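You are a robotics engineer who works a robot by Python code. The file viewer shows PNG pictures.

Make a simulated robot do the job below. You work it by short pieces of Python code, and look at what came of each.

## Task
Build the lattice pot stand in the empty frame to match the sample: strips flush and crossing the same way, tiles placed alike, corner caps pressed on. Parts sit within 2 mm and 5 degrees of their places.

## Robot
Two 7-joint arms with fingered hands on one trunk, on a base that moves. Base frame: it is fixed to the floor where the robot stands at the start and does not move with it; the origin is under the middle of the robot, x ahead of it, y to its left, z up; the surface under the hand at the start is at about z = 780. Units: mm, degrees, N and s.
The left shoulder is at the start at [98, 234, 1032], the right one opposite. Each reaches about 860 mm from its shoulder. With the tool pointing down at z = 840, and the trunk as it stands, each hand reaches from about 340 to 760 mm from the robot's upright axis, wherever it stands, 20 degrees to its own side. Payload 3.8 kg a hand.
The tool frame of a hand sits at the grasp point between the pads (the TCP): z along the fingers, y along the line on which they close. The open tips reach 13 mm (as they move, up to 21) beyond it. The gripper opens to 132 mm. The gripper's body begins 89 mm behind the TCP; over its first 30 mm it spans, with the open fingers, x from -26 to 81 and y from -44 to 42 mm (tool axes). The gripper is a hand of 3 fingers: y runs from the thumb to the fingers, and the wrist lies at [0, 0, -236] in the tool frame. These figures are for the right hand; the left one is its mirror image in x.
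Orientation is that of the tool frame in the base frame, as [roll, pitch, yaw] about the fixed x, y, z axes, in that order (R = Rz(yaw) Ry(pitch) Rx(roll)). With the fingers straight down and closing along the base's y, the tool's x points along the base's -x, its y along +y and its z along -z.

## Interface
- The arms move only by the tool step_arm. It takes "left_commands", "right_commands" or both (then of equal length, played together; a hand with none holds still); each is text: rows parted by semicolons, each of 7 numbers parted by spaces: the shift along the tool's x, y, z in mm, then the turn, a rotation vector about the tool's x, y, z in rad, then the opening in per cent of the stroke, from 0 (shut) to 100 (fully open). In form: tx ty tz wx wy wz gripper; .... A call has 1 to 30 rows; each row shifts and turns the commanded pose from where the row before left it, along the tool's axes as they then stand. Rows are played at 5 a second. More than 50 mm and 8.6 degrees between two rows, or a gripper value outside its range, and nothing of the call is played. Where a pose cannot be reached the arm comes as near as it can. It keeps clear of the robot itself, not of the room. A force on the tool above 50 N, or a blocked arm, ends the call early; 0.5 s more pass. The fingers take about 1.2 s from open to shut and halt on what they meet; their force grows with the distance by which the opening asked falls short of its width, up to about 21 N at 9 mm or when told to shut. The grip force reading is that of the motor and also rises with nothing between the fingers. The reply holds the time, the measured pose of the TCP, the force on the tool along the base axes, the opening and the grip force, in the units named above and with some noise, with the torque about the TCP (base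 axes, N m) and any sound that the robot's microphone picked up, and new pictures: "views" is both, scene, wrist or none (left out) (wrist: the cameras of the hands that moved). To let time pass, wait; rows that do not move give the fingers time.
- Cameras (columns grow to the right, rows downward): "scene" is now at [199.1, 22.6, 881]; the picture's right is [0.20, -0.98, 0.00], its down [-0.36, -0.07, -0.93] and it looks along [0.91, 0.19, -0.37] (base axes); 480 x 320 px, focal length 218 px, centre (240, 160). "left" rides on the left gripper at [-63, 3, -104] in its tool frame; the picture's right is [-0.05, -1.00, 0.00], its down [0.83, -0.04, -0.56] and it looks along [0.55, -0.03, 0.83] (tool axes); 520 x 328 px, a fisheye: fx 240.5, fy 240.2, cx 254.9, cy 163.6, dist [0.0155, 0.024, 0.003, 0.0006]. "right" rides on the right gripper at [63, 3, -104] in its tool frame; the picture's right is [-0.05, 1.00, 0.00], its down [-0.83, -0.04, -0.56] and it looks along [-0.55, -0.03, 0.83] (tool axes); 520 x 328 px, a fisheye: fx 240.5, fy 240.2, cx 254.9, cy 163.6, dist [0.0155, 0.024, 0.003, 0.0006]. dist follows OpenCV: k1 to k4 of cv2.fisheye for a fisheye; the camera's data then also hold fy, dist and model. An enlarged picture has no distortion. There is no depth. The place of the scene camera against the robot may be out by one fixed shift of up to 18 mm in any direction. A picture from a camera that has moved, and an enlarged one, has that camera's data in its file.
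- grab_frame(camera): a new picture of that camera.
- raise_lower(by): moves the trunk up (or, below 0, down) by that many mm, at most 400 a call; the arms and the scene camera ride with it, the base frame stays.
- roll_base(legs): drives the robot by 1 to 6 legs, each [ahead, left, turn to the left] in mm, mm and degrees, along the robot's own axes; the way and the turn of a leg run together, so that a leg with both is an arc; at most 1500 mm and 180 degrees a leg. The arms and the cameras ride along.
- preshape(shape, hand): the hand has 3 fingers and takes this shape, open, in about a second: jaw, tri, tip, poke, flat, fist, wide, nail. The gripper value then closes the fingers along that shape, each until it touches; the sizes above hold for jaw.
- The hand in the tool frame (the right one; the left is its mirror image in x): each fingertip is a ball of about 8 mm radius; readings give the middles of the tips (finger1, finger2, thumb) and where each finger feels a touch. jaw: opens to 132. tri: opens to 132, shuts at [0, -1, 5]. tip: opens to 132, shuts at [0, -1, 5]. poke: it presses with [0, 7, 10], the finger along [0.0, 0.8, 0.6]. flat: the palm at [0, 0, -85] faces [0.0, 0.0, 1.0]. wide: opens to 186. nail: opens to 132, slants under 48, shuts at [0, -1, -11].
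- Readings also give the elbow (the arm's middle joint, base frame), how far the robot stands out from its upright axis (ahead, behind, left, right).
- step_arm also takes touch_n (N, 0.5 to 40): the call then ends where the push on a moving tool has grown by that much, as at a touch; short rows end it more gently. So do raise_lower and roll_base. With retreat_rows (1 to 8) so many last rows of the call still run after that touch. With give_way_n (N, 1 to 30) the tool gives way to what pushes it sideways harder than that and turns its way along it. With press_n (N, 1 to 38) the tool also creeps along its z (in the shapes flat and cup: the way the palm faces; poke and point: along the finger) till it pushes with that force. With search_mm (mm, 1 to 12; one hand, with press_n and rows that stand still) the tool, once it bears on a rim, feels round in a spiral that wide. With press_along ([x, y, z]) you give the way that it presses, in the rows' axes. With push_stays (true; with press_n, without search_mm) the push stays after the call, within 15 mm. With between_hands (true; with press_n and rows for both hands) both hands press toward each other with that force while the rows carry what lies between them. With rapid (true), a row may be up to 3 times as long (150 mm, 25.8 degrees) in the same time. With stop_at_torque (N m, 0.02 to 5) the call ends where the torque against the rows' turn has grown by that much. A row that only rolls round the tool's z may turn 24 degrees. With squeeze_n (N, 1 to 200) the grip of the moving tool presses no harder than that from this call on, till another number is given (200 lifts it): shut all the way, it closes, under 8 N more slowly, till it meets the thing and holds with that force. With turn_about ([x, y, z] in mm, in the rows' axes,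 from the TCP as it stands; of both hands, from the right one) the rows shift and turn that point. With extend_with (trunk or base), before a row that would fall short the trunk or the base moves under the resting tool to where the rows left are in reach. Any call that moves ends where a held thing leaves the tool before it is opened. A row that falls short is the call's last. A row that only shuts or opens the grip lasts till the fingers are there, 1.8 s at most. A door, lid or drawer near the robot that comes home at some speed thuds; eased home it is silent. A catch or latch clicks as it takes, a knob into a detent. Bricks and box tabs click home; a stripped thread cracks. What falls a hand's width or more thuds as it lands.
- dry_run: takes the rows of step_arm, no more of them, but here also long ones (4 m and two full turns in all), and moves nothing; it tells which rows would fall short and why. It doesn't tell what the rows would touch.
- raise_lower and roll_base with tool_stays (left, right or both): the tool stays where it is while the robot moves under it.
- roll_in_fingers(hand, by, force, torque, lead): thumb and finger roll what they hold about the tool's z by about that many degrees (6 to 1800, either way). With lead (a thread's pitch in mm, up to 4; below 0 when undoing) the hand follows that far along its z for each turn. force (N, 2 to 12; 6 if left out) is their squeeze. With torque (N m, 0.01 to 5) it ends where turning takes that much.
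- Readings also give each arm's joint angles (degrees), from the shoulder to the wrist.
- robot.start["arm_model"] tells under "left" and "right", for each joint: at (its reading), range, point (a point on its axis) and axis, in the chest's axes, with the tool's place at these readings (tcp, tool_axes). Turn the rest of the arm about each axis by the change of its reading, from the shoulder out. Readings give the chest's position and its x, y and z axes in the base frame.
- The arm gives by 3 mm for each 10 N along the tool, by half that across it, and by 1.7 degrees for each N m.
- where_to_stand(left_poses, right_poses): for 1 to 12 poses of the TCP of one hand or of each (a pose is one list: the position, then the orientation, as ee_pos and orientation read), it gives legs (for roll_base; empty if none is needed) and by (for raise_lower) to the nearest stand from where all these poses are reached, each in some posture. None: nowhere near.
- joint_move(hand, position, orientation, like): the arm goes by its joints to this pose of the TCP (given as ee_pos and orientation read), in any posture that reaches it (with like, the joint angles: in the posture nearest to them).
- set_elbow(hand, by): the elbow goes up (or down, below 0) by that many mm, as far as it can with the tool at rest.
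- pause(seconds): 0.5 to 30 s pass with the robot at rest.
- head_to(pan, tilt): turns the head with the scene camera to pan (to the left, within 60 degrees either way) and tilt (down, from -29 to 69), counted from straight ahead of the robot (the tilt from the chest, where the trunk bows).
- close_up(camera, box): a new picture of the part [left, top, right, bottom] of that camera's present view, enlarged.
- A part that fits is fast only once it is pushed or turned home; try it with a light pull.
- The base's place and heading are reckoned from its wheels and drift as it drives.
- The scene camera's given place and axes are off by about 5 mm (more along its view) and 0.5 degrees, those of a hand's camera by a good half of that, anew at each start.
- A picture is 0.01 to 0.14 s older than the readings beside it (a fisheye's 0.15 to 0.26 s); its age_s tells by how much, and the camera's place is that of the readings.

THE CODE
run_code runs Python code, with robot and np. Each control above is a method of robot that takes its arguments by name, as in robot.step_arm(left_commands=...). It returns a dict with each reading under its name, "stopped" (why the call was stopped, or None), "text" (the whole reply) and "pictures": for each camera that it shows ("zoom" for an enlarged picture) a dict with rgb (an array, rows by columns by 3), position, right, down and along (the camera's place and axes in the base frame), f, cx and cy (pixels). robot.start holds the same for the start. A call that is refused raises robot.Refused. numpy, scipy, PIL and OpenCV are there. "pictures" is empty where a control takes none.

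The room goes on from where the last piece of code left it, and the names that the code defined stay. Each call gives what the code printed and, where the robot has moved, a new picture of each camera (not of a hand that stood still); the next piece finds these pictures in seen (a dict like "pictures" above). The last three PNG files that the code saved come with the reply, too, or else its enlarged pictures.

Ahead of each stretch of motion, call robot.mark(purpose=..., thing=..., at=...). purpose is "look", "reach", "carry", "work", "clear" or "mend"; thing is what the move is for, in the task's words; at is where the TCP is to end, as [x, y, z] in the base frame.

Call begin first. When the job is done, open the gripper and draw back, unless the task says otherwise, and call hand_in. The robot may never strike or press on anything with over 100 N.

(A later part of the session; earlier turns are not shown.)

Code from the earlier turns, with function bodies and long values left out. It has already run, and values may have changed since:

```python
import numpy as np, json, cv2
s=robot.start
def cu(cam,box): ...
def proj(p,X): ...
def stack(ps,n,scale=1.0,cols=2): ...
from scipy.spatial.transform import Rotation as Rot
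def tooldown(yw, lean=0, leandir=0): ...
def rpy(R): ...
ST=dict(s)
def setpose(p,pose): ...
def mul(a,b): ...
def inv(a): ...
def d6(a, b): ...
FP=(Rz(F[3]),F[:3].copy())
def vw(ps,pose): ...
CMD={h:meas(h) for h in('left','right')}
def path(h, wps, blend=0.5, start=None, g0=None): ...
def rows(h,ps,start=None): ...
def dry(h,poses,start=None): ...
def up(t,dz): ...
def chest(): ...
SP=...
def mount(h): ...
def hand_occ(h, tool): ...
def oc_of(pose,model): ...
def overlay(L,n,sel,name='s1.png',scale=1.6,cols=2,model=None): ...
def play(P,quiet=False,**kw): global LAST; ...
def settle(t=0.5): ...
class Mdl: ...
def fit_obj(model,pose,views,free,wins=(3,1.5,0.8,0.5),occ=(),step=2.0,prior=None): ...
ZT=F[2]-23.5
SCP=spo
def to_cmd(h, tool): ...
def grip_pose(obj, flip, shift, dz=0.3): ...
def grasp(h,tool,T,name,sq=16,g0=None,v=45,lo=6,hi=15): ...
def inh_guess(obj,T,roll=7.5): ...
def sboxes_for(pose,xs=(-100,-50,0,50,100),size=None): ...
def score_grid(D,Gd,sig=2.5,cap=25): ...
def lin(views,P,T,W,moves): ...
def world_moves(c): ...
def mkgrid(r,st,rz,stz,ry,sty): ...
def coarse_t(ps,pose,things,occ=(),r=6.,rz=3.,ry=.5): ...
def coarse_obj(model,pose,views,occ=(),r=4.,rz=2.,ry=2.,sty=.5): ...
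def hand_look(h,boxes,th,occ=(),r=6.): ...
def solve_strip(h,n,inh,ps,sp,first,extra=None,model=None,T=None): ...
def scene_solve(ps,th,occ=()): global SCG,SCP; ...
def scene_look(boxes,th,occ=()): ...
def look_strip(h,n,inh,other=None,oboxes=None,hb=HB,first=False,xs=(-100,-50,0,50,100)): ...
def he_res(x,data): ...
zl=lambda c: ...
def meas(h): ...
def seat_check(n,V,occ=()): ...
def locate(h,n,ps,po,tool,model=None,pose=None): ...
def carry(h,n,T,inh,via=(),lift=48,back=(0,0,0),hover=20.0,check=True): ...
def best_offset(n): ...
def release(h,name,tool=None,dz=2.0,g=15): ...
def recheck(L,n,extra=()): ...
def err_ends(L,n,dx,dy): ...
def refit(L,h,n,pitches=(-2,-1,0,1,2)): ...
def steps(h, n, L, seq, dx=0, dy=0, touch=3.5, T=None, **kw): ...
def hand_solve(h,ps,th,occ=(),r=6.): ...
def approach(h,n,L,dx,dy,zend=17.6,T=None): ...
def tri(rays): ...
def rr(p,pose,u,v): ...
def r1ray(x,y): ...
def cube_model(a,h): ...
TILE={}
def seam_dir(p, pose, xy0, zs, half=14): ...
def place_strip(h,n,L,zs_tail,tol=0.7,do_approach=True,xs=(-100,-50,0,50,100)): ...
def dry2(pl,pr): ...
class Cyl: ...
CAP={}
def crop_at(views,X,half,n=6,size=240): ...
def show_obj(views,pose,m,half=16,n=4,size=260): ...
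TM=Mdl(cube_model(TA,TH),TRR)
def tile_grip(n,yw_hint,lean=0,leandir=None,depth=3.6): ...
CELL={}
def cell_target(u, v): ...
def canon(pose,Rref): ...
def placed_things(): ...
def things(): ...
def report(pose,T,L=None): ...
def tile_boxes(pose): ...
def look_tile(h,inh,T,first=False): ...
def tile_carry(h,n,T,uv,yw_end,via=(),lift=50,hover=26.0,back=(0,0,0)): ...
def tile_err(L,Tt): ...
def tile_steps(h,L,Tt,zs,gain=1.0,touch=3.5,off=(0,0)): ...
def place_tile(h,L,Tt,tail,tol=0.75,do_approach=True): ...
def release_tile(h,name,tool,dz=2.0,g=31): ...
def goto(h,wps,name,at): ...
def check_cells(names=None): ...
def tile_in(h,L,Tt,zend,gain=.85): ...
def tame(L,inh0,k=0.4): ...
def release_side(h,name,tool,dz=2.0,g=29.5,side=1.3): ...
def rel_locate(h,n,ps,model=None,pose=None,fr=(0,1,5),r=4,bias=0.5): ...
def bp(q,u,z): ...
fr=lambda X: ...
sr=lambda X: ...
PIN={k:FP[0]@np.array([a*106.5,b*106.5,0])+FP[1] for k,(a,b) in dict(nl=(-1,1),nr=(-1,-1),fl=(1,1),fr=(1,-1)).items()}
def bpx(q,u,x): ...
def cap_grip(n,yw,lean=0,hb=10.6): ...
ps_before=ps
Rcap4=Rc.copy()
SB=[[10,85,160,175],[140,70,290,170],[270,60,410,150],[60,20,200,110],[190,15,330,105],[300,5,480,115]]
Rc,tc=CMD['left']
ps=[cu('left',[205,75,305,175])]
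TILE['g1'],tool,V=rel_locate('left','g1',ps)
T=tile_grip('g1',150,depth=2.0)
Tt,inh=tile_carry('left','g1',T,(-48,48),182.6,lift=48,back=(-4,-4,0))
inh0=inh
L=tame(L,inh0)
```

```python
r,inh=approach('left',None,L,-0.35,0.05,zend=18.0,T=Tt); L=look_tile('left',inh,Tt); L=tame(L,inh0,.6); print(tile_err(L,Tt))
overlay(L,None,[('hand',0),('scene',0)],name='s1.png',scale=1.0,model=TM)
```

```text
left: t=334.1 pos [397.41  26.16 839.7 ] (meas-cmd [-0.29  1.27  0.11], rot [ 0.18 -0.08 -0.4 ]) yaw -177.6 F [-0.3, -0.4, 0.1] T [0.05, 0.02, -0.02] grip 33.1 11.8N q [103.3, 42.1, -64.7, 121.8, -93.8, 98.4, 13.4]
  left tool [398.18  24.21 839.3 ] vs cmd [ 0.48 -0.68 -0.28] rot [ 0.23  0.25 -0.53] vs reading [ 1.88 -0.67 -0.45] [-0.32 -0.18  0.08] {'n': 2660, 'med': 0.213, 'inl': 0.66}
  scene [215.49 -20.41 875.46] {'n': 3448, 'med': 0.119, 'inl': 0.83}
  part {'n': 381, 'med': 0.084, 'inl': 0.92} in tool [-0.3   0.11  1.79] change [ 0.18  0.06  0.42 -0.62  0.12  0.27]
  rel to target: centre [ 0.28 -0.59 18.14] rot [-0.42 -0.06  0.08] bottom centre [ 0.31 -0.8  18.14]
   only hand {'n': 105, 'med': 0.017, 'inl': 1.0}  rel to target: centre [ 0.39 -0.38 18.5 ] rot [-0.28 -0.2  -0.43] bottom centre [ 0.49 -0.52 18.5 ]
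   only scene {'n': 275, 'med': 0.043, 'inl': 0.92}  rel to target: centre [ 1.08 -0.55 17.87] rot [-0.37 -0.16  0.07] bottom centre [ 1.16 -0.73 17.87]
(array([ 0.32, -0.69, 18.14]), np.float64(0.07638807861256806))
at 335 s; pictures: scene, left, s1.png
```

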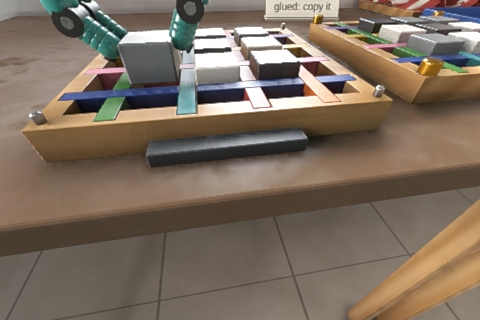

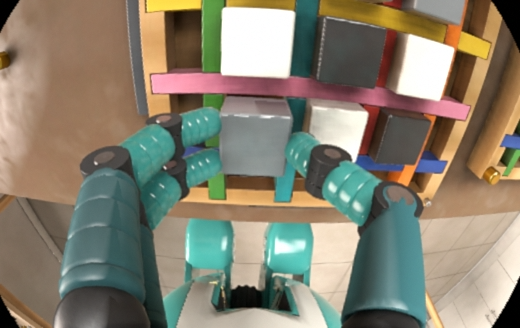

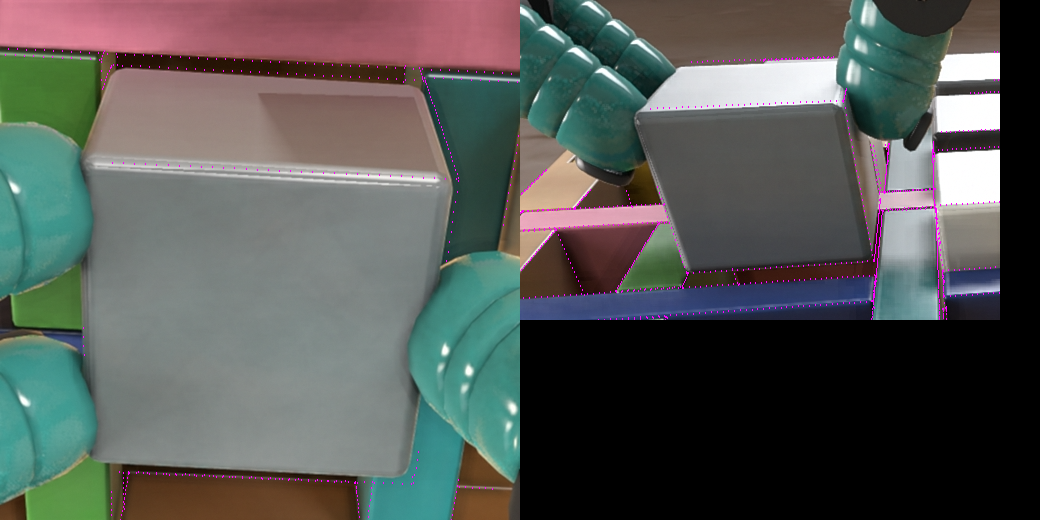

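```python
r,inh=tile_steps('left',L,Tt,[17,15.6,14.2,12.8,11.4,10.2],gain=.7,touch=4); settle(); L=look_tile('left',inh,Tt); print(tile_err(L,Tt))
overlay(L,None,[('hand',0),('scene',0)],name='s1.png',scale=1.0,model=TM)
```

```text
left: t=336.2 pos [397.11  24.66 830.8 ] (meas-cmd [-0.88  0.01 -0.56], rot [ 0.12 -0.19 -0.32]) yaw -177.6 F [-0.3, 0.2, -0.5] T [-0.03, 0.0, -0.02] grip 32.9 11.9N q [102.5, 41.9, -65.4, 121.8, -95.0, 97.8, 13.3]
  left tool [397.7   23.7  831.38] vs cmd [-0.29 -0.95  0.02] rot [ 0.23 -0.03 -0.37] vs reading [ 2.2  -0.13 -1.3 ] [-0.09 -0.07 -0.06] {'n': 2408, 'med': 0.22, 'inl': 0.64}
  scene [215.52 -20.31 875.54] {'n': 3374, 'med': 0.13, 'inl': 0.82}
  part {'n': 213, 'med': 0.063, 'inl': 0.94} in tool [-0.3   0.24  1.46] change [ 0.01  0.19  0.33 -0.42 -0.78  0.58]
  rel to target: centre [-0.22 -0.95 10.55] rot [-0.43 -1.06  0.74] bottom centre [ 0.3  -1.16 10.56]
   only hand {'n': 69, 'med': 0.029, 'inl': 0.96}  rel to target: centre [-0.16 -0.75 10.63] rot [-0.37 -0.98 -0.18] bottom centre [ 0.32 -0.94 10.63]
   only scene {'n': 144, 'med': 0.046, 'inl': 0.94}  rel to target: centre [ 0.04 -0.94 10.49] rot [-0.38 -1.07  0.68] bottom centre [ 0.56 -1.12 10.49]
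(array([ 0.3 , -1.16, 10.56]), np.float64(0.7459889101141135))
at 337 s; pictures: scene, left, s1.png
```

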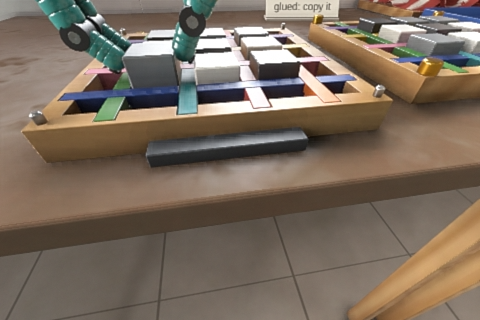

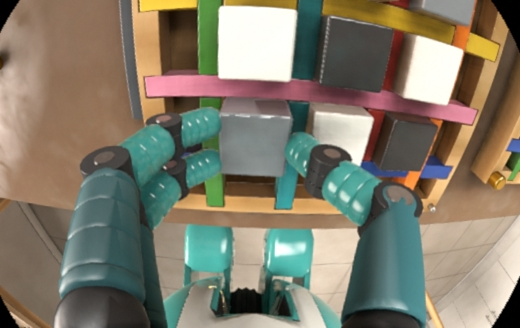

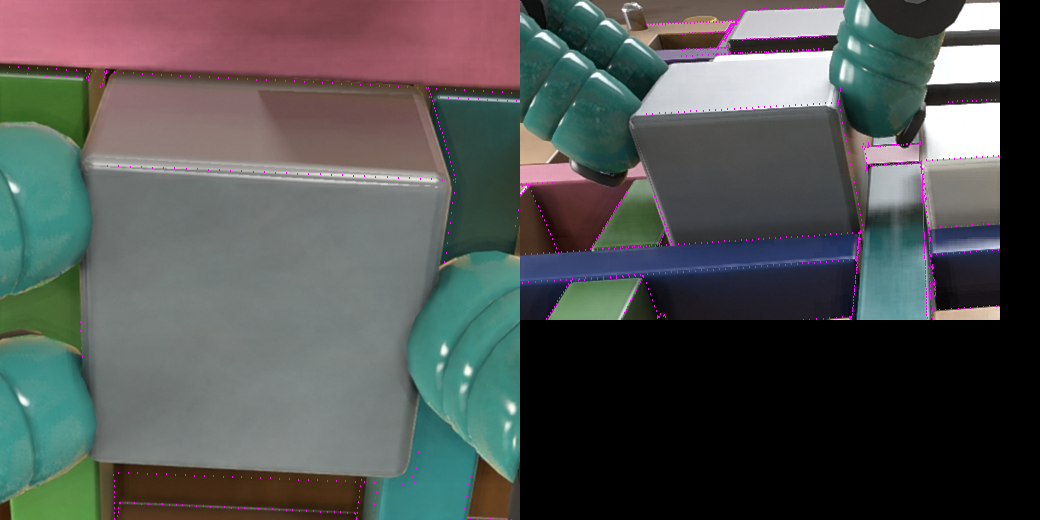

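```python
# cap in the right hand: axis vertical at lean 5
def cap_inh(lean,sgn=1,top=(0.9,1.4,-14.0)):
    R=tooldown(0,lean,180 if sgn>0 else 0); return (R.T@np.eye(3),np.array(top))
HC=11.0
def cap_target(k): return (FP[0],up(PIN[k],HC))
Rn=tooldown(182.6,5,2.6); inhR=(Rn.T@FP[0],np.array([0.9,1.4,-14.0]))
Hn=mul((FP[0],up(PIN['nr'],HC+14)),inv(inhR)); print(Hn[1],rpy(Hn[0]))
PR=path('right',[(tooldown(180,5,0),np.array([430,-185,868.]),0,170),(Hn[0],up(Hn[1],18),0,120),(Hn[0],Hn[1],0,40)])
Tl=cap_grip('c2',140,4); 
print(len(PR),robot.dry_run(right_commands=rows('right',PR))['text'].split('\n')[0])
```

```text
[ 348.63 -133.67  818.35] [-180.     5.  -177.4]
19 right hand would fall short: row 16 (row 16: joint 4, 6 at its end (1 is at the shoulder); short by 9.0 mm and 0.0 degrees; the last pose is in reach with the trunk moved by -50.0 mm; with extend_with the robot looks for a place from which the rows are in reach)
at 337 s; pictures: scene
```

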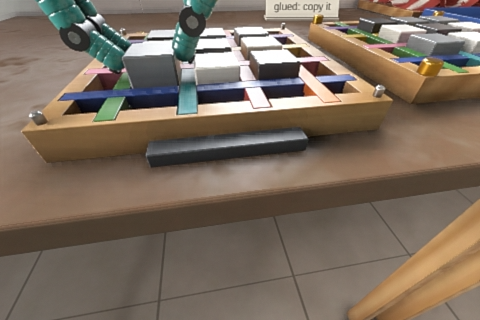

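```python
Rn=tooldown(272.6,5,92.6); inhR=(Rn.T@FP[0],np.array([0.9,1.4,-14.0]))
Hn=mul((FP[0],up(PIN['fr'],HC+14)),inv(inhR)); print(Hn[1],rpy(Hn[0]))
PR=path('right',[(Hn[0],up(Hn[1],38)+[10,-12,0],0,170),(Hn[0],up(Hn[1],14),0,80),(Hn[0],Hn[1],0,40)])
print(len(PR),robot.dry_run(right_commands=rows('right',PR))['text'].split('\n')[0])
for k,yw,ld in (('nr',182.6,2.6),('nl',92.6,272.6),('fl',272.6,272.6)):
    R_=tooldown(yw,4,ld); print(k,dry('left',[(tooldown(182.6,0,0),np.array([420,100,860.])),(R_,up(PIN[k],45)),(R_,up(PIN[k],12)),(R_,up(PIN[k],-6))]))
```

```text
[ 560.54 -120.45  818.35] [-180.     5.   -87.4]
19 every row is in reach
nr every row is in reach
nl every row is in reach
fl every row is in reach
at 337 s; pictures: scene
```

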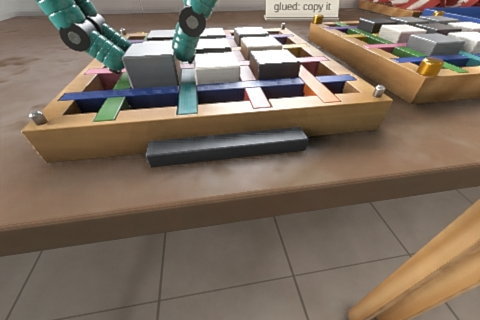

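```python
release_side('left','gray tile',L['tool'],dz=2.5); CELL['g1']=Tt
Rc,tc=CMD['left']; Tl=cap_grip('c2',182.6,4)
PL=path('left',[(Rc,up(tc,30),31,90),(Tl[0],up(Tl[1],62),60,170)])
print(dry2(PL[::2]+[PL[-1]],PR[::2]+[PR[-1]]))
robot.mark(purpose='carry',thing='corner cap',at=[float(v) for v in up(Hn[1],-14)])
r=play({'left':PL,'right':PR}); settle(); print(ST['right_fingertips'],ST.get('right_touch'))
sp,spo=check_cells(['g1'])
stack([cu('right',[200,125,320,225]),cu('scene',[243,0,323,54])],'s1.png',cols=2,scale=1.2)
```

```text
left: t=337.8 pos [395.71  25.46 834.3 ] (meas-cmd [-1.93  0.47  0.42], rot [ 0.11 -0.09 -0.32]) yaw -177.6 F [0.5, 1.0, 0.3] T [0.0, -0.02, -0.02] grip 37.3 0.0N q [102.6, 42.2, -65.1, 122.1, -94.5, 98.0, 13.4]
every row is in reach
  left: t=342.0 pos [438.91 243.86 843.  ] (meas-cmd [-1.94 -0.71 -1.95], rot [ 0.1  -0.1  -0.19]) yaw -177.6 F [0.2, -0.4, 0.2] T [0.0, -0.02, -0.02] grip 77.4 0.0N q [86.2, 83.9, -54.0, 130.7, -91.9, 87.9, -19.3]
  right: t=342.0 pos [ 560.51 -119.94  820.3 ] (meas-cmd [-0.03  0.51  1.95], rot [ 0.1   0.1  -0.19]) yaw -87.6 F [0.3, 1.4, -0.5] T [0.01, -0.02, -0.02] grip 5.2 5.8N q [96.4, 54.1, -59.9, 95.7, 85.6, -91.0, -120.7]
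[[12.0, 10.2, -12.0], [-12.1, 8.9, -11.2], [-0.2, -12.8, -12.1]] [[6.9, 5.3, -8.3], [-5.3, 4.8, -11.4], [1.1, -6.0, -11.0]]
  scene [215.8  -20.23 877.56] {'n': 3477, 'med': 0.12, 'inl': 0.8}
  cell g1 top over lattice [-47.64  48.8   12.09] rot [0.25 1.13 1.07] {'n': 162, 'med': 0.03, 'inl': 0.91}
at 343 s; pictures: scene, right, left, s1.png
```

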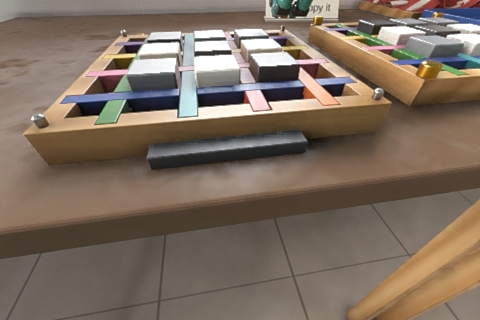

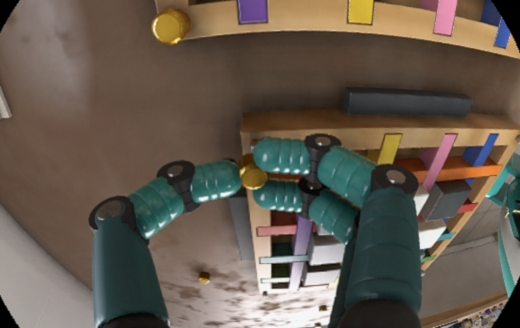

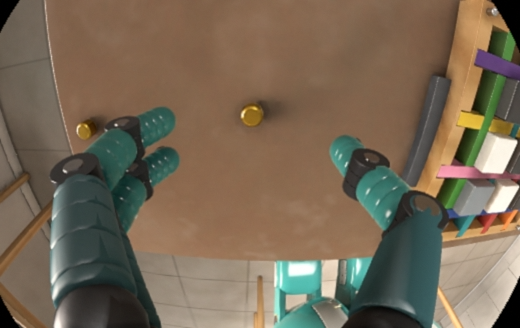

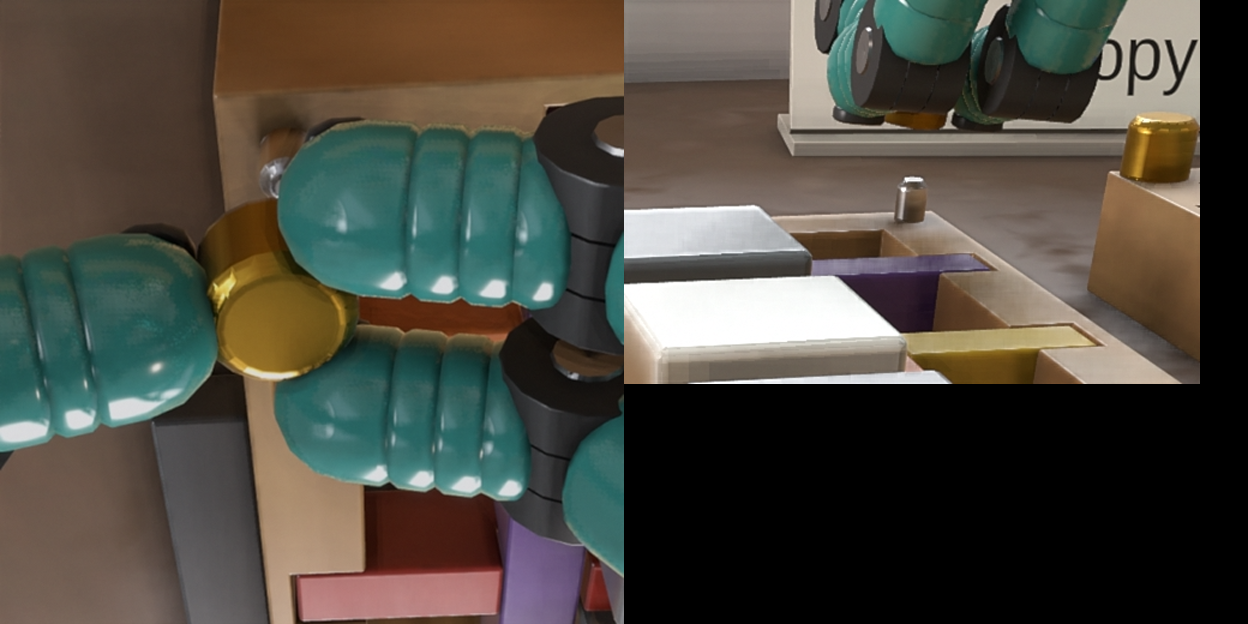

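```python
hand_occ_jaw=hand_occ
def ballbx(c,r):
    return [(c-e*r,c+e*r) for e in (np.array([.93,.33,.33]),np.array([.33,.93,.33]),np.array([.33,.33,.93]),np.array([.7,.7,.3]),np.array([.7,.3,.7]),np.array([.3,.7,.7]),np.array([.6,.6,.6]))]
def hand_occ(h,tool):
    if ST[h+'_shape']!='nail': return hand_occ_jaw(h,tool)
    tips=np.array(ST[h+'_fingertips']); B=[]
    for i,tp in enumerate(tips):
        ay=abs(tp[1]); sg=1 if i<2 else -1
        dip=tp+[0,sg*20,-9.5 if i<2 else -7]; pip=np.array([tp[0],sg*np.interp(ay,[8,25],[42,52]),-50.]); 
        for u in (0,.2,.4,.6,.8): B+=ballbx(tp+(dip-tp)*u,8.6)
        B.append((tp+[-5.5,-5.5 if sg>0 else -2,6],tp+[5.5,2 if sg>0 else 5.5,9.5]))
        ch=[dip,pip,np.array([tp[0],sg*25,-92.])]
        for a_,b_,r_,n_ in zip(ch[:-1],ch[1:],[10,12],[6,6]):
            for u in np.linspace(0,1,n_): c=a_+(b_-a_)*u; B.append((c-r_,c+r_))
    B.append((np.array([-30,-45,-236.]),np.array([30,45,-85.])))
    return (tool[0],tool[1],np.array(B))
HG=[[x,y,x+130,y+110] for x in (10,135,260,385) for y in (0,109,218)]
HCB=[[213,140,300,200]]
def pin_box(k,half=40):
    q=setpose(s['pictures']['scene'],SCP); u=proj(q,up(PIN[k],8)); d=(PIN[k]-SCP[1])@q['along']; w=float(np.clip(218*70/d,80,200)); hh=w/1.5
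    x0=np.clip(u[0]-w/2,0,480-w); y0=np.clip(u[1]-hh/2,0,320-hh); return [[x0,y0,x0+w,y0+hh]]
ps=[cu('right',b) for b in HCB+[[130,0,217,60]]+HG]; sp=[cu('scene',b) for b in pin_box('fr')+[[280,0,360,54]]+SB]
ps,po,tool=hand_solve('right',ps,placed_things()); ho=hand_occ('right',tool); sp,spo=scene_solve(sp,placed_things(),[ho])
Vh=vw(ps,po); Vs=vw(sp,spo)
c0=SP[0]@[106.5,106.5,0]+SP[1]
for hh in (10,10.5,11,11.5,12):
  for cc in (1.5,2.0):
    m=Cyl(7.5,hh,cc); p_,st=fit_obj(m,(np.eye(3),up(c0,hh)),[Vh[1],Vs[1]],[0,1,2],wins=(1.5,1,.7)); print(hh,cc,p_[1]-c0,st)
stack(show_obj([Vh[1],Vs[1]],(np.eye(3),up(c0,11)),Cyl(7.5,11,1.9),16,2,500),'s1.png')
```

```text
right tool [ 561.17 -119.4   820.57] vs cmd [0.64 1.05 2.22] rot [ 0.13  0.1  -0.14] vs reading [ 0.93 -1.18 -1.3 ] [ 0.03 -0.03 -0.  ] {'n': 1860, 'med': 0.137, 'inl': 0.72}
  scene [215.81 -20.3  877.51] {'n': 4336, 'med': 0.136, 'inl': 0.81}
10 1.5 [ 0.91  0.21 10.02] {'n': 301, 'med': 0.181, 'inl': 0.7}
10 2.0 [0.96 0.21 9.99] {'n': 296, 'med': 0.179, 'inl': 0.58}
10.5 1.5 [ 0.79  0.18 10.88] {'n': 304, 'med': 0.164, 'inl': 0.7}
10.5 2.0 [ 0.96  0.2  10.7 ] {'n': 304, 'med': 0.175, 'inl': 0.68}
11 1.5 [ 0.82  0.19 11.04] {'n': 309, 'med': 0.097, 'inl': 0.83}
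11 2.0 [ 0.93  0.2  11.12] {'n': 305, 'med': 0.113, 'inl': 0.73}
11.5 1.5 [ 0.84  0.2  11.04] {'n': 313, 'med': 0.12, 'inl': 0.75}
11.5 2.0 [ 0.95  0.21 11.15] {'n': 309, 'med': 0.124, 'inl': 0.65}
12 1.5 [ 0.84  0.19 10.99] {'n': 316, 'med': 0.116, 'inl': 0.79}
12 2.0 [ 0.97  0.21 11.1 ] {'n': 312, 'med': 0.158, 'inl': 0.67}
at 343 s; pictures: s1.png
```

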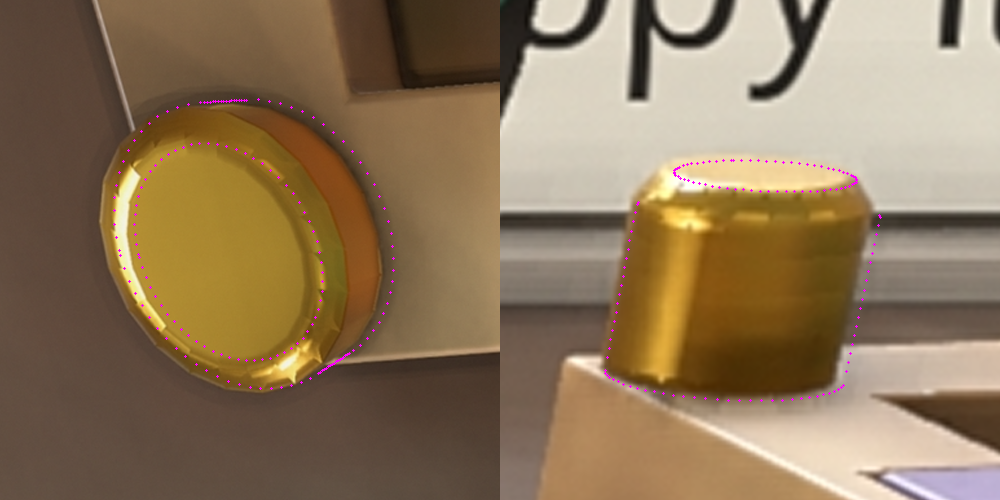

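```python
CM=Cyl(7.5,11.0,1.5)
for n in CAP: CAP[n][1][2]=ZT+11.0
def cap_solve(h,k,inh,ps,sp,first=True,tool=None,po=None,spo=None,pr=(3,3,1.,2.5,2.5,.01)):
    T=cap_target(k)
    if tool is None:
        ps,po,tool=hand_solve(h,ps,placed_things()); sp,spo=scene_solve(sp,placed_things(),[hand_occ(h,tool)])
    ho=hand_occ(h,tool); Vh=vw(ps[:1],po); Vs=vw(sp[:1],spo); g=mul(tool,inh); occ=[ho]+[oc_of(*x) for x in placed_things()]
    # the tip balls are tight on the cap: shrink them a little so its edges stay in
    p_,st=fit_obj(CM,g,Vh+Vs,[0,1,2],occ=occ,wins=(2,1.5,1.) if first else (1.,),step=1.)
    p_,st=fit_obj(CM,p_,Vh+Vs,[0,1,2,3,4],occ=occ,wins=(1,.7,.5),step=1.,prior=pr)
    i_=mul(inv(tool),p_); rel=mul(inv(T),p_); b=rel[0]@[0,0,-HC]+rel[1]+[0,0,HC]
    print('  cap',st,'in tool',i_[1],'change',d6(inh,i_)); print('  rel: top',rel[1],'tilt',np.degrees(Rot.from_matrix(rel[0]).as_rotvec()),'BOTTOM',b)
    return dict(pose=p_,tool=tool,inh=i_,V=Vh+Vs,occ=occ,b=b)
PM=Cyl(3.05,7.0,1.5)
def show_cap(L,k,name='s1.png',half=17,size=520):
    ims=[]; X=(up(L['pose'][1],-8)+up(PIN[k],6))/2
    for p,q in L['V']:
        u=proj(q,X); d=(X-q['position'])@q['along']; kk=size/(2*half*q['f']/d); M=np.array([[kk,0,size/2-kk*u[0]+(kk-1)/2],[0,kk,size/2-kk*u[1]+(kk-1)/2]])
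        im=cv2.warpAffine(p['rgb'],M,(size,size),flags=cv2.INTER_CUBIC)
        for m,pose,col in ((CM,L['pose'],(255,0,255)),(PM,(FP[0],up(PIN[k],7)),(0,90,255))):
            v=m.vis(pose,q['position'],[],1.0)
            for x in (proj(q,v['P']@pose[0].T+pose[1])-u)*kk+size/2:
                if 0<=x[0]<size and 0<=x[1]<size: cv2.circle(im,(int(x[0]),int(x[1])),1,col,-1)
        ims.append(im)
    stack(ims,name)
def look_cap(h,k,inh,first=False):
    ps=[cu(h,b) for b in HCB+HG]; sp=[cu('scene',b) for b in pin_box(k)+SB]
    L=cap_solve(h,k,inh,ps,sp,first); show_cap(L,k); return L
LR=cap_solve('right','fr',inhR,ps,sp,True,tool,po,spo); show_cap(LR,'fr')
```

```text
cap {'n': 135, 'med': 0.112, 'inl': 0.87} in tool [  0.09   1.19 -13.69] change [ 0.21  0.83 -0.23  4.04 -3.22  0.07]
  rel: top [ 0.91  1.82 15.99] tilt [ 4.17 -3.13 -0.08] BOTTOM [ 1.51  2.62 16.03]
at 343 s; pictures: s1.png
```

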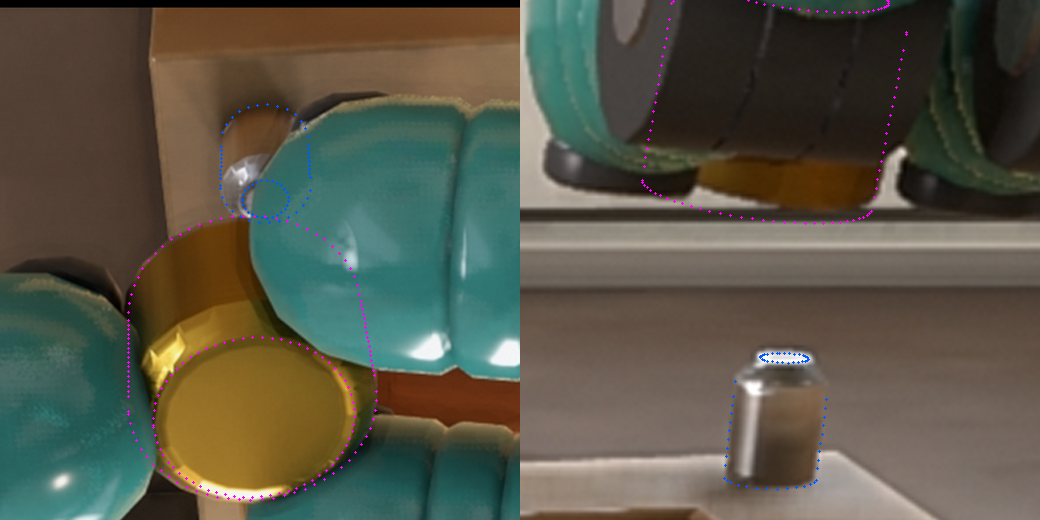

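```python
def tiltfit(h,p,tool,g,occ=True,free=(0,1,2,3,4)):
    V=vw([p],mul(tool,mount(h))); oc=[hand_occ(h,tool)] if occ else []
    p_,st=fit_obj(CM,g,V,[0,1],occ=oc,wins=(2,1.5,1.),step=1.); p_,st=fit_obj(CM,p_,V,list(free),occ=oc,wins=(1,.7,.5),step=1.)
    return p_,st,V
tl=meas('left'); pc=cu('left',[208,85,295,145]); c2,tl,_=rel_locate('left','c2',[pc],CM,CAP['c2'],(0,1))
p_,st,V0_=tiltfit('left',pc,tl,c2); print('standing',p_[1]-c2[1],np.degrees(Rot.from_matrix(p_[0]).as_rotvec()),st)
ims=show_obj(V0_,p_,CM,14,1,500)
tg_=(Rcap4,np.array([847.6,-342.6,779.6])); g=mul(tg_,inhR)
p_,st,V_=tiltfit('right',ps_before[0],tg_,g); print('at grip',mul(inv(tg_),p_)[1],'axis in tool',(tg_[0].T@p_[0][:,2]),st); ims+=show_obj(V_,p_,CM,14,1,500)
for i in range(3):
    pz=cu('right',HCB[0]); p_,st,V_=tiltfit('right',pz,tool,mul(tool,inhR)); print('now',mul(inv(tool),p_)[1],'axis in tool',(tool[0].T@p_[0][:,2]),st)
ims+=show_obj(V_,p_,CM,14,1,500); print('nominal',inhR[0][:,2]); stack(ims,'s1.png',cols=3)
```

```text
c2 [439.15 245.62 794.72] 0.0 moved [-0.82 -0.82  0.  ] tool [439.06 244.14 845.18] vs cmd [-1.79 -0.44  0.24] free z -6.65 {'n': 170, 'med': 0.15, 'inl': 0.79}
standing [-1.32 -0.08 -4.23] [-0.06  0.84 -0.  ] {'n': 170, 'med': 0.132, 'inl': 0.83}
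at grip [  0.41   1.5  -14.35] axis in tool [-0.04  0.1  -0.99] {'n': 116, 'med': 0.055, 'inl': 0.95}
now [ -0.47   1.25 -12.86] axis in tool [-0.    0.08 -1.  ] {'n': 113, 'med': 0.12, 'inl': 0.87}
now [ -0.47   1.22 -12.91] axis in tool [-0.01  0.07 -1.  ] {'n': 113, 'med': 0.123, 'inl': 0.85}
now [ -0.44   1.25 -12.89] axis in tool [-0.    0.08 -1.  ] {'n': 112, 'med': 0.114, 'inl': 0.88}
nominal [-0.09 -0.   -1.  ]
at 343 s; pictures: s1.png
```

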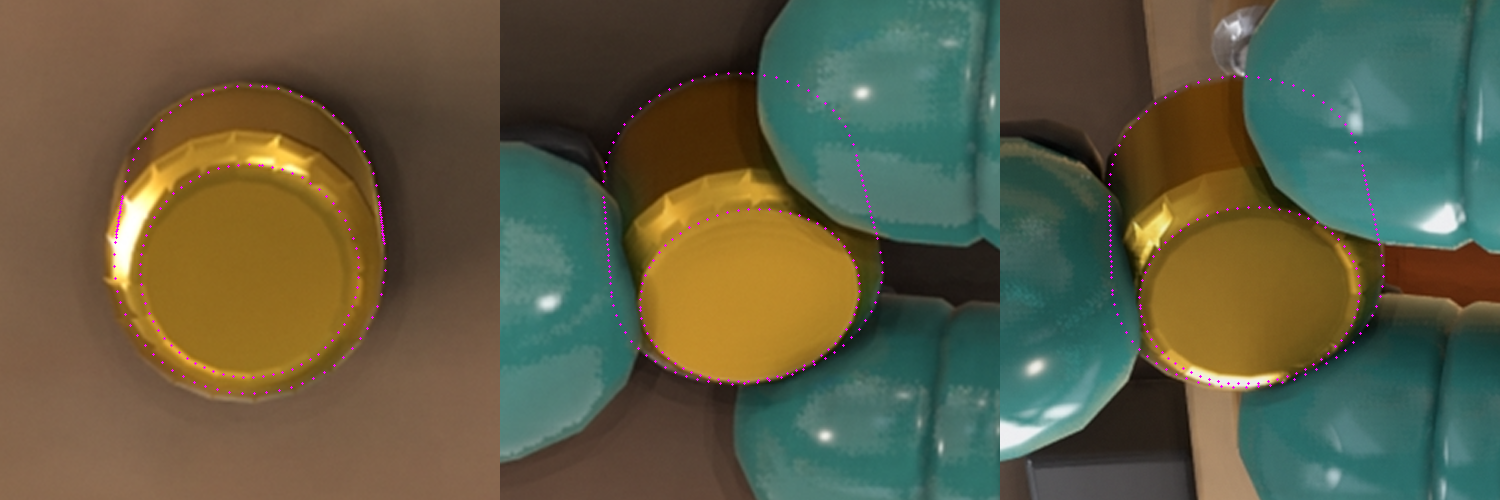

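```python
def mk_inh(top,axis,Rtool):
    a=np.array(axis,float); a/=np.linalg.norm(a); x=Rtool.T@FP[0][:,0]; x=x-a*(x@a); x/=np.linalg.norm(x); return (np.stack([x,np.cross(a,x),a],1),np.array(top,float))
def cap_state(h,k,inh,tool,V):
    p_=mul(tool,inh); rel=mul(inv(cap_target(k)),p_); b=rel[0]@[0,0,-HC]+rel[1]+[0,0,HC]
    print('  rel: top',rel[1],'tilt',np.degrees(Rot.from_matrix(rel[0]).as_rotvec()),'BOTTOM',b)
    return dict(pose=p_,tool=tool,inh=inh,V=V,b=b)
inhR=mk_inh((0.45,1.4,-14.3),(-0.02,0.085,-1),tool[0]); LR=cap_state('right','fr',inhR,tool,LR['V']); show_cap(LR,'fr')
```

```text
rel: top [ 0.7   1.41 16.56] tilt [ 3.98 -4.77 -0.17] BOTTOM [ 1.62  2.17 16.62]
at 343 s; pictures: s1.png
```

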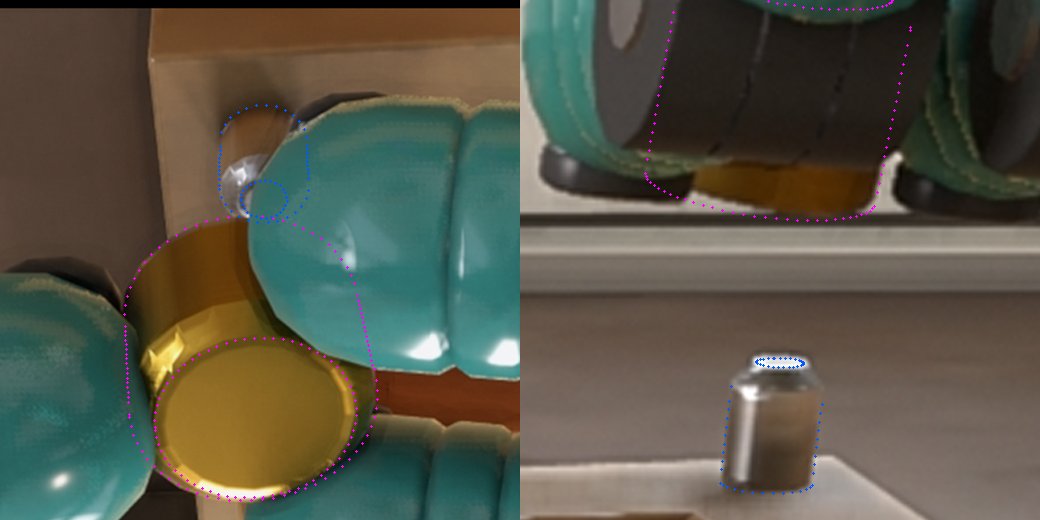

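```python
def cap_cmd(h,k,L,z,dx=0,dy=0,R=None):
    f=to_cmd(h,L['tool']); T=cap_target(k); return f(mul(mul(T,(np.eye(3) if R is None else R,np.array([dx,dy,z]))),inv(L['inh'])))
def look_cap2(h,k,inh):
    ps=[cu(h,b) for b in HCB+HG]; sp=[cu('scene',b) for b in pin_box(k)+SB]
    ps,po,tool=hand_solve(h,ps,placed_things()); sp,spo=scene_solve(sp,placed_things(),[hand_occ(h,tool)])
    L=cap_state(h,k,inh,tool,vw(ps[:1],po)+vw(sp[:1],spo)); show_cap(L,k); return L
inhR=mk_inh((0.25,1.4,-14.5),(-0.02,0.085,-1),tool[0]); LR=cap_state('right','fr',inhR,tool,LR['V'])
robot.mark(purpose='carry',thing='corner cap',at=[float(v) for v in cap_cmd('right','fr',LR,0)[1]])
A=cap_cmd('right','fr',LR,14); B=cap_cmd('right','fr',LR,9.8)
r=play({'right':path('right',[(*A,None,14,14),(*B,None,14)],blend=0.2)}); settle(); LR=look_cap2('right','fr',inhR)
```

```text
rel: top [ 0.7   1.59 16.77] tilt [ 3.98 -4.77 -0.17] BOTTOM [ 1.62  2.35 16.84]
  right: t=343.8 pos [ 557.81 -123.64  812.6 ] (meas-cmd [-1.57 -1.56 -0.86], rot [-0.02  0.03 -0.01]) yaw -87.5 F [-0.1, 0.3, -0.8] T [-0.02, -0.04, 0.02] grip 5.2 5.9N q [98.2, 50.8, -62.0, 90.3, 87.0, -95.7, -122.1]
  right tool [ 558.7  -122.46  812.91] vs cmd [-0.68 -0.39 -0.55] rot [ 0.05 -0.01 -0.04] vs reading [ 0.94 -1.45 -0.9 ] [ 0.05  0.06 -0.04] {'n': 1635, 'med': 0.136, 'inl': 0.73}
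  scene [215.83 -20.34 877.52] {'n': 4150, 'med': 0.144, 'inl': 0.8}
  rel: top [-0.72 -0.34  9.25] tilt [-0.08 -0.1   0.12] BOTTOM [-0.7  -0.35  9.25]
at 344 s; pictures: scene, right, s1.png
```

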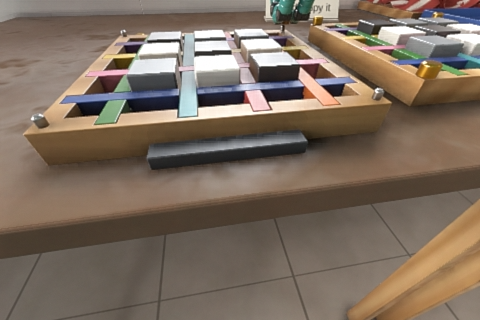

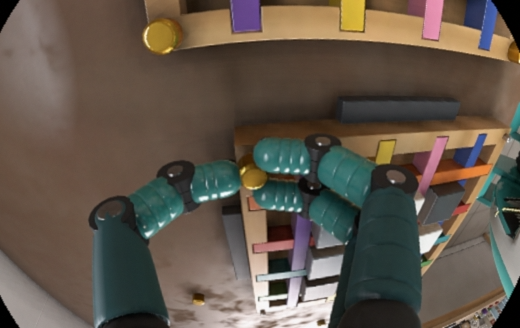

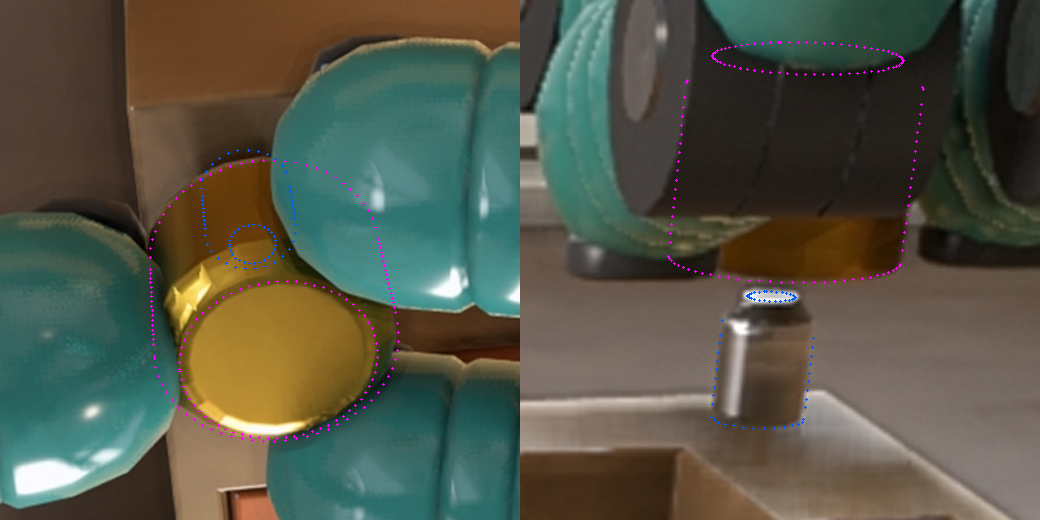

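```python
def cap_steps(h,k,L,zs,gain=.6,touch=3,**kw):
    dx,dy=L['b'][:2]*(1-gain); r=play({h:[(*cap_cmd(h,k,L,z,dx,dy),0) for z in zs]},touch_n=touch,**kw); settle()
    print('  F',ST[h+'_wrist_force'],'tips',ST[h+'_fingertips'],'touch',ST.get(h+'_touch'),[l for l in r['text'].split('\n') if 'sound' in l or 'click' in l]); return r
r=cap_steps('right','fr',LR,[8.3,7.2,6,4.8,3.6,2.4,1.2,0.2],gain=.7); LR=look_cap2('right','fr',inhR)
```

```text
NOTE ["stopped in row 6 (right hand): the force on the tool changed by as much as was asked; the commanded pose now lies on the row's line, as far along as the tool got"]
  STOPPED stopped in row 6 (right hand): the force on the tool changed by as much as was asked; the commanded pose now lies on the row's line, as far along as the tool got
  right: t=346.0 pos [ 558.61 -122.54  808.3 ] (meas-cmd [-0.57 -0.34  4.44], rot [-0.09 -0.17  0.1 ]) yaw -87.5 F [-0.5, 1.6, 0.6] T [-0.02, -0.03, 0.0] grip 5.6 5.9N q [97.8, 50.6, -62.1, 90.1, 86.6, -95.3, -122.3]
  F [-0.6, 1.0, 0.8] tips [[11.8, 8.9, -11.7], [-12.1, 8.9, -11.2], [-0.2, -12.8, -12.1]] touch [[7.2, 5.2, -8.1], [-6.2, 3.5, -7.6], [1.0, -5.2, -12.7]] []
  right tool [ 559.3  -122.57  809.11] vs cmd [ 0.69 -0.03  0.81] rot [ 0.08  0.05 -0.01] vs reading [ 0.33 -0.67 -1.51] [ 0.13 -0.03 -0.04] {'n': 1682, 'med': 0.144, 'inl': 0.72}
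  scene [215.79 -20.2  877.56] {'n': 4153, 'med': 0.145, 'inl': 0.8}
  rel: top [-0.13 -0.47  5.45] tilt [-0.06 -0.11  0.13] BOTTOM [-0.11 -0.48  5.45]
at 347 s; pictures: scene, right, s1.png
```

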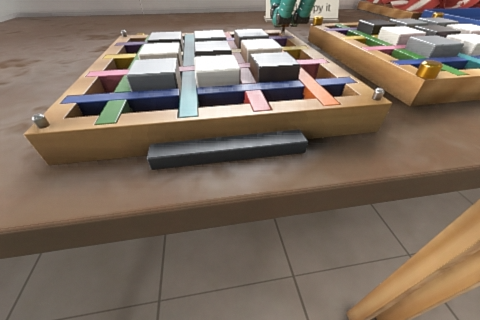

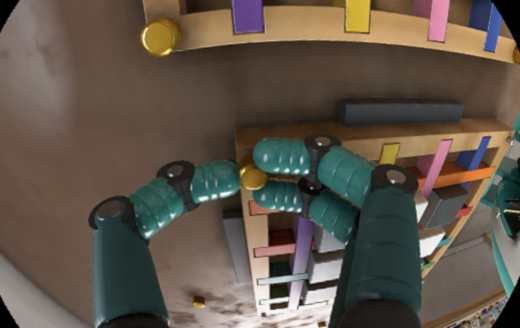

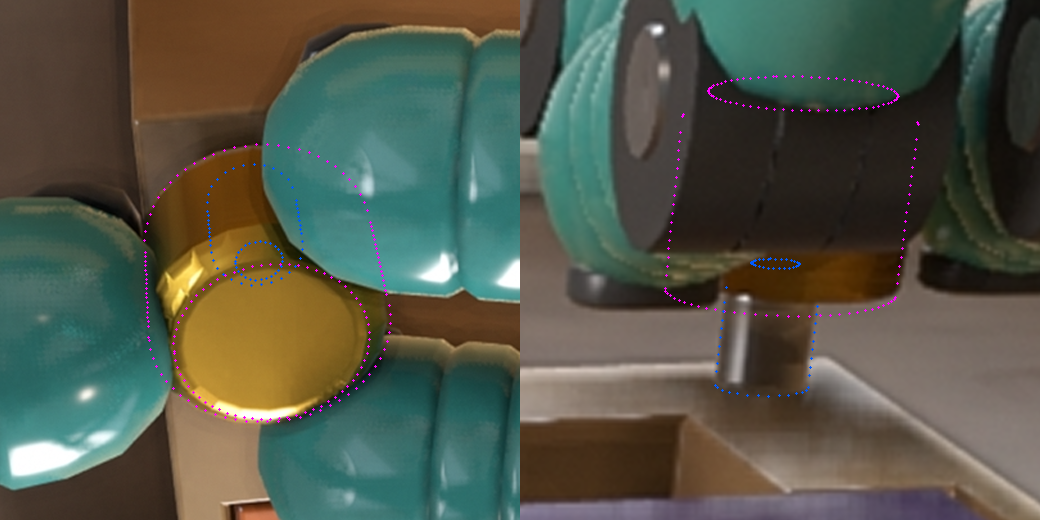

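```python
robot.mark(purpose='work',thing='corner cap',at=[float(v) for v in cap_cmd('right','fr',LR,-0.8)[1]])
r=cap_steps('right','fr',LR,[5.45,5.45,5.0,4.3,3.5,2.5,1.5,0.5,-0.5],gain=1.1,touch=8,squeeze_n=14); LR=look_cap2('right','fr',inhR); print(r['text'][-600:])
```

```text
right: t=348.7 pos [ 559.01 -122.94  804.5 ] (meas-cmd [-0.38 -0.91  1.34], rot [0.02 0.39 0.04]) yaw -87.6 F [-0.4, -0.4, 4.4] T [-0.03, 0.05, 0.0] grip 4.4 14.0N q [97.4, 50.1, -62.2, 89.3, 86.5, -95.1, -122.8]
  F [-1.1, -0.8, 3.4] tips [[11.8, 8.9, -11.7], [-11.8, 7.1, -11.0], [-0.8, -12.6, -12.2]] touch [[7.4, 2.9, -6.4], [-6.6, 3.1, -8.2], [1.1, -5.4, -11.9]] []
  right tool [ 559.62 -121.86  804.09] vs cmd [0.23 0.17 0.93] rot [0.11 0.38 0.14] vs reading [ 1.46 -0.73 -1.21] [ 0.09 -0.03 -0.1 ] {'n': 1602, 'med': 0.138, 'inl': 0.74}
  scene [215.49 -20.28 877.61] {'n': 4114, 'med': 0.146, 'inl': 0.8}
  rel: top [0.33 0.19 0.43] tilt [0.05 0.32 0.15] BOTTOM [0.27 0.2  0.43]
ght_fingertips: [[11.8, 8.9, -11.7], [-11.8, 7.1, -11.0], [-0.8, -12.6, -12.2]]
right_touch: [[7.1, 4.1, -6.6], [-7.1, 2.9, -8.0], [0.7, -6.6, -11.8]]
right_joint angles: [97.4, 50.1, -62.2, 89.3, 86.5, -95.1, -122.8]
right_elbow: [398.7, -366.4, 1025.4]
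right joints allow a turn about the tool's z of: [300.0, -50.0]
trunk travel left (down, up): [-369.0, 112.0]
robot x, y, heading: [18.4, -1.0, 0.0]
stands out: [610.0, 280.0, 572.0, 437.0]
chest position: [61.4, 0.3, 1069.1]
chest axes: [[0.8886, 0.0014, -0.4588], [-0.0016, 1.0, -0.0001], [0.4588, 0.0008, 0.8886]]
head pan, tilt: [-7.0, 41.9]
at 349 s; pictures: scene, right, s1.png
```

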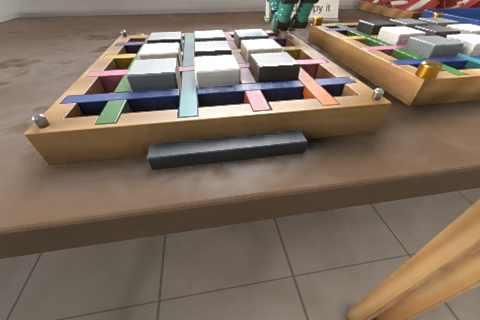

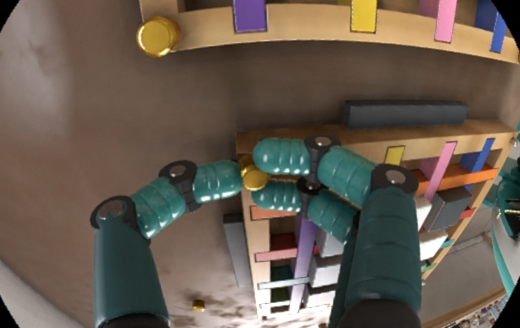

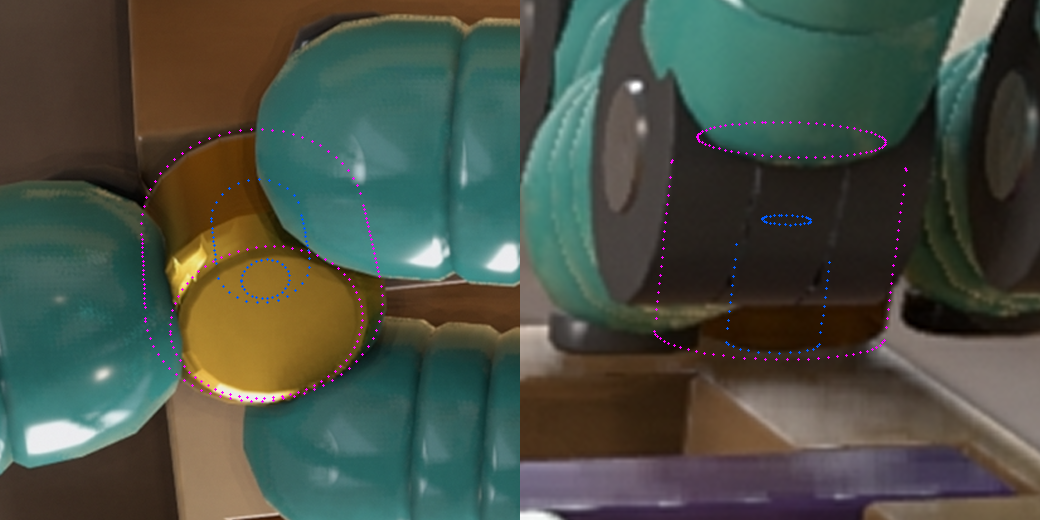

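```python
Rc,tc=CMD['right']
r=play({'right':[(Rc,up(tc,-z),0) for z in (.7,1.4,2.1,2.8,3.5,4.2,4.9)]},touch_n=9); settle(); print(ST['right_wrist_force'],ST['right_fingertips'],ST.get('right_touch'))
print([l for l in r['text'].split('\n') if l.split(':')[0] not in s]); LR=look_cap2('right','fr',inhR)
```

```text
right: t=350.9 pos [ 558.61 -121.94  803.1 ] (meas-cmd [-0.78  0.09  4.84], rot [0.12 0.29 0.24]) yaw -87.4 F [-1.4, -0.6, 8.1] T [-0.04, -0.03, 0.03] grip 5.3 14.0N q [97.3, 50.0, -62.3, 89.1, 86.2, -94.9, -123.0]
[-2.5, -0.3, 9.0] [[12.2, 9.3, -13.0], [-12.4, 6.9, -12.0], [-0.4, -11.9, -12.8]] [[6.7, 3.6, -9.4], [-7.4, 4.3, -12.1], [0.9, -6.0, -10.7]]
['right_touch: [[6.8, 4.2, -10.2], [-7.6, 3.8, -11.7], [1.4, -5.3, -11.2]]', "right joints allow a turn about the tool's z of: [300.0, -50.0]"]
  right tool [ 560.17 -121.89  802.41] vs cmd [0.78 0.14 4.15] rot [0.12 0.26 0.15] vs reading [ 0.8  -1.38 -0.38] [ 0.07 -0.06  0.04] {'n': 1534, 'med': 0.14, 'inl': 0.75}
  scene [215.08 -20.24 877.69] {'n': 4133, 'med': 0.148, 'inl': 0.8}
  rel: top [ 0.86  0.13 -1.25] tilt [0.06 0.21 0.16] BOTTOM [ 0.82  0.14 -1.25]
at 351 s; pictures: scene, s1.png
```

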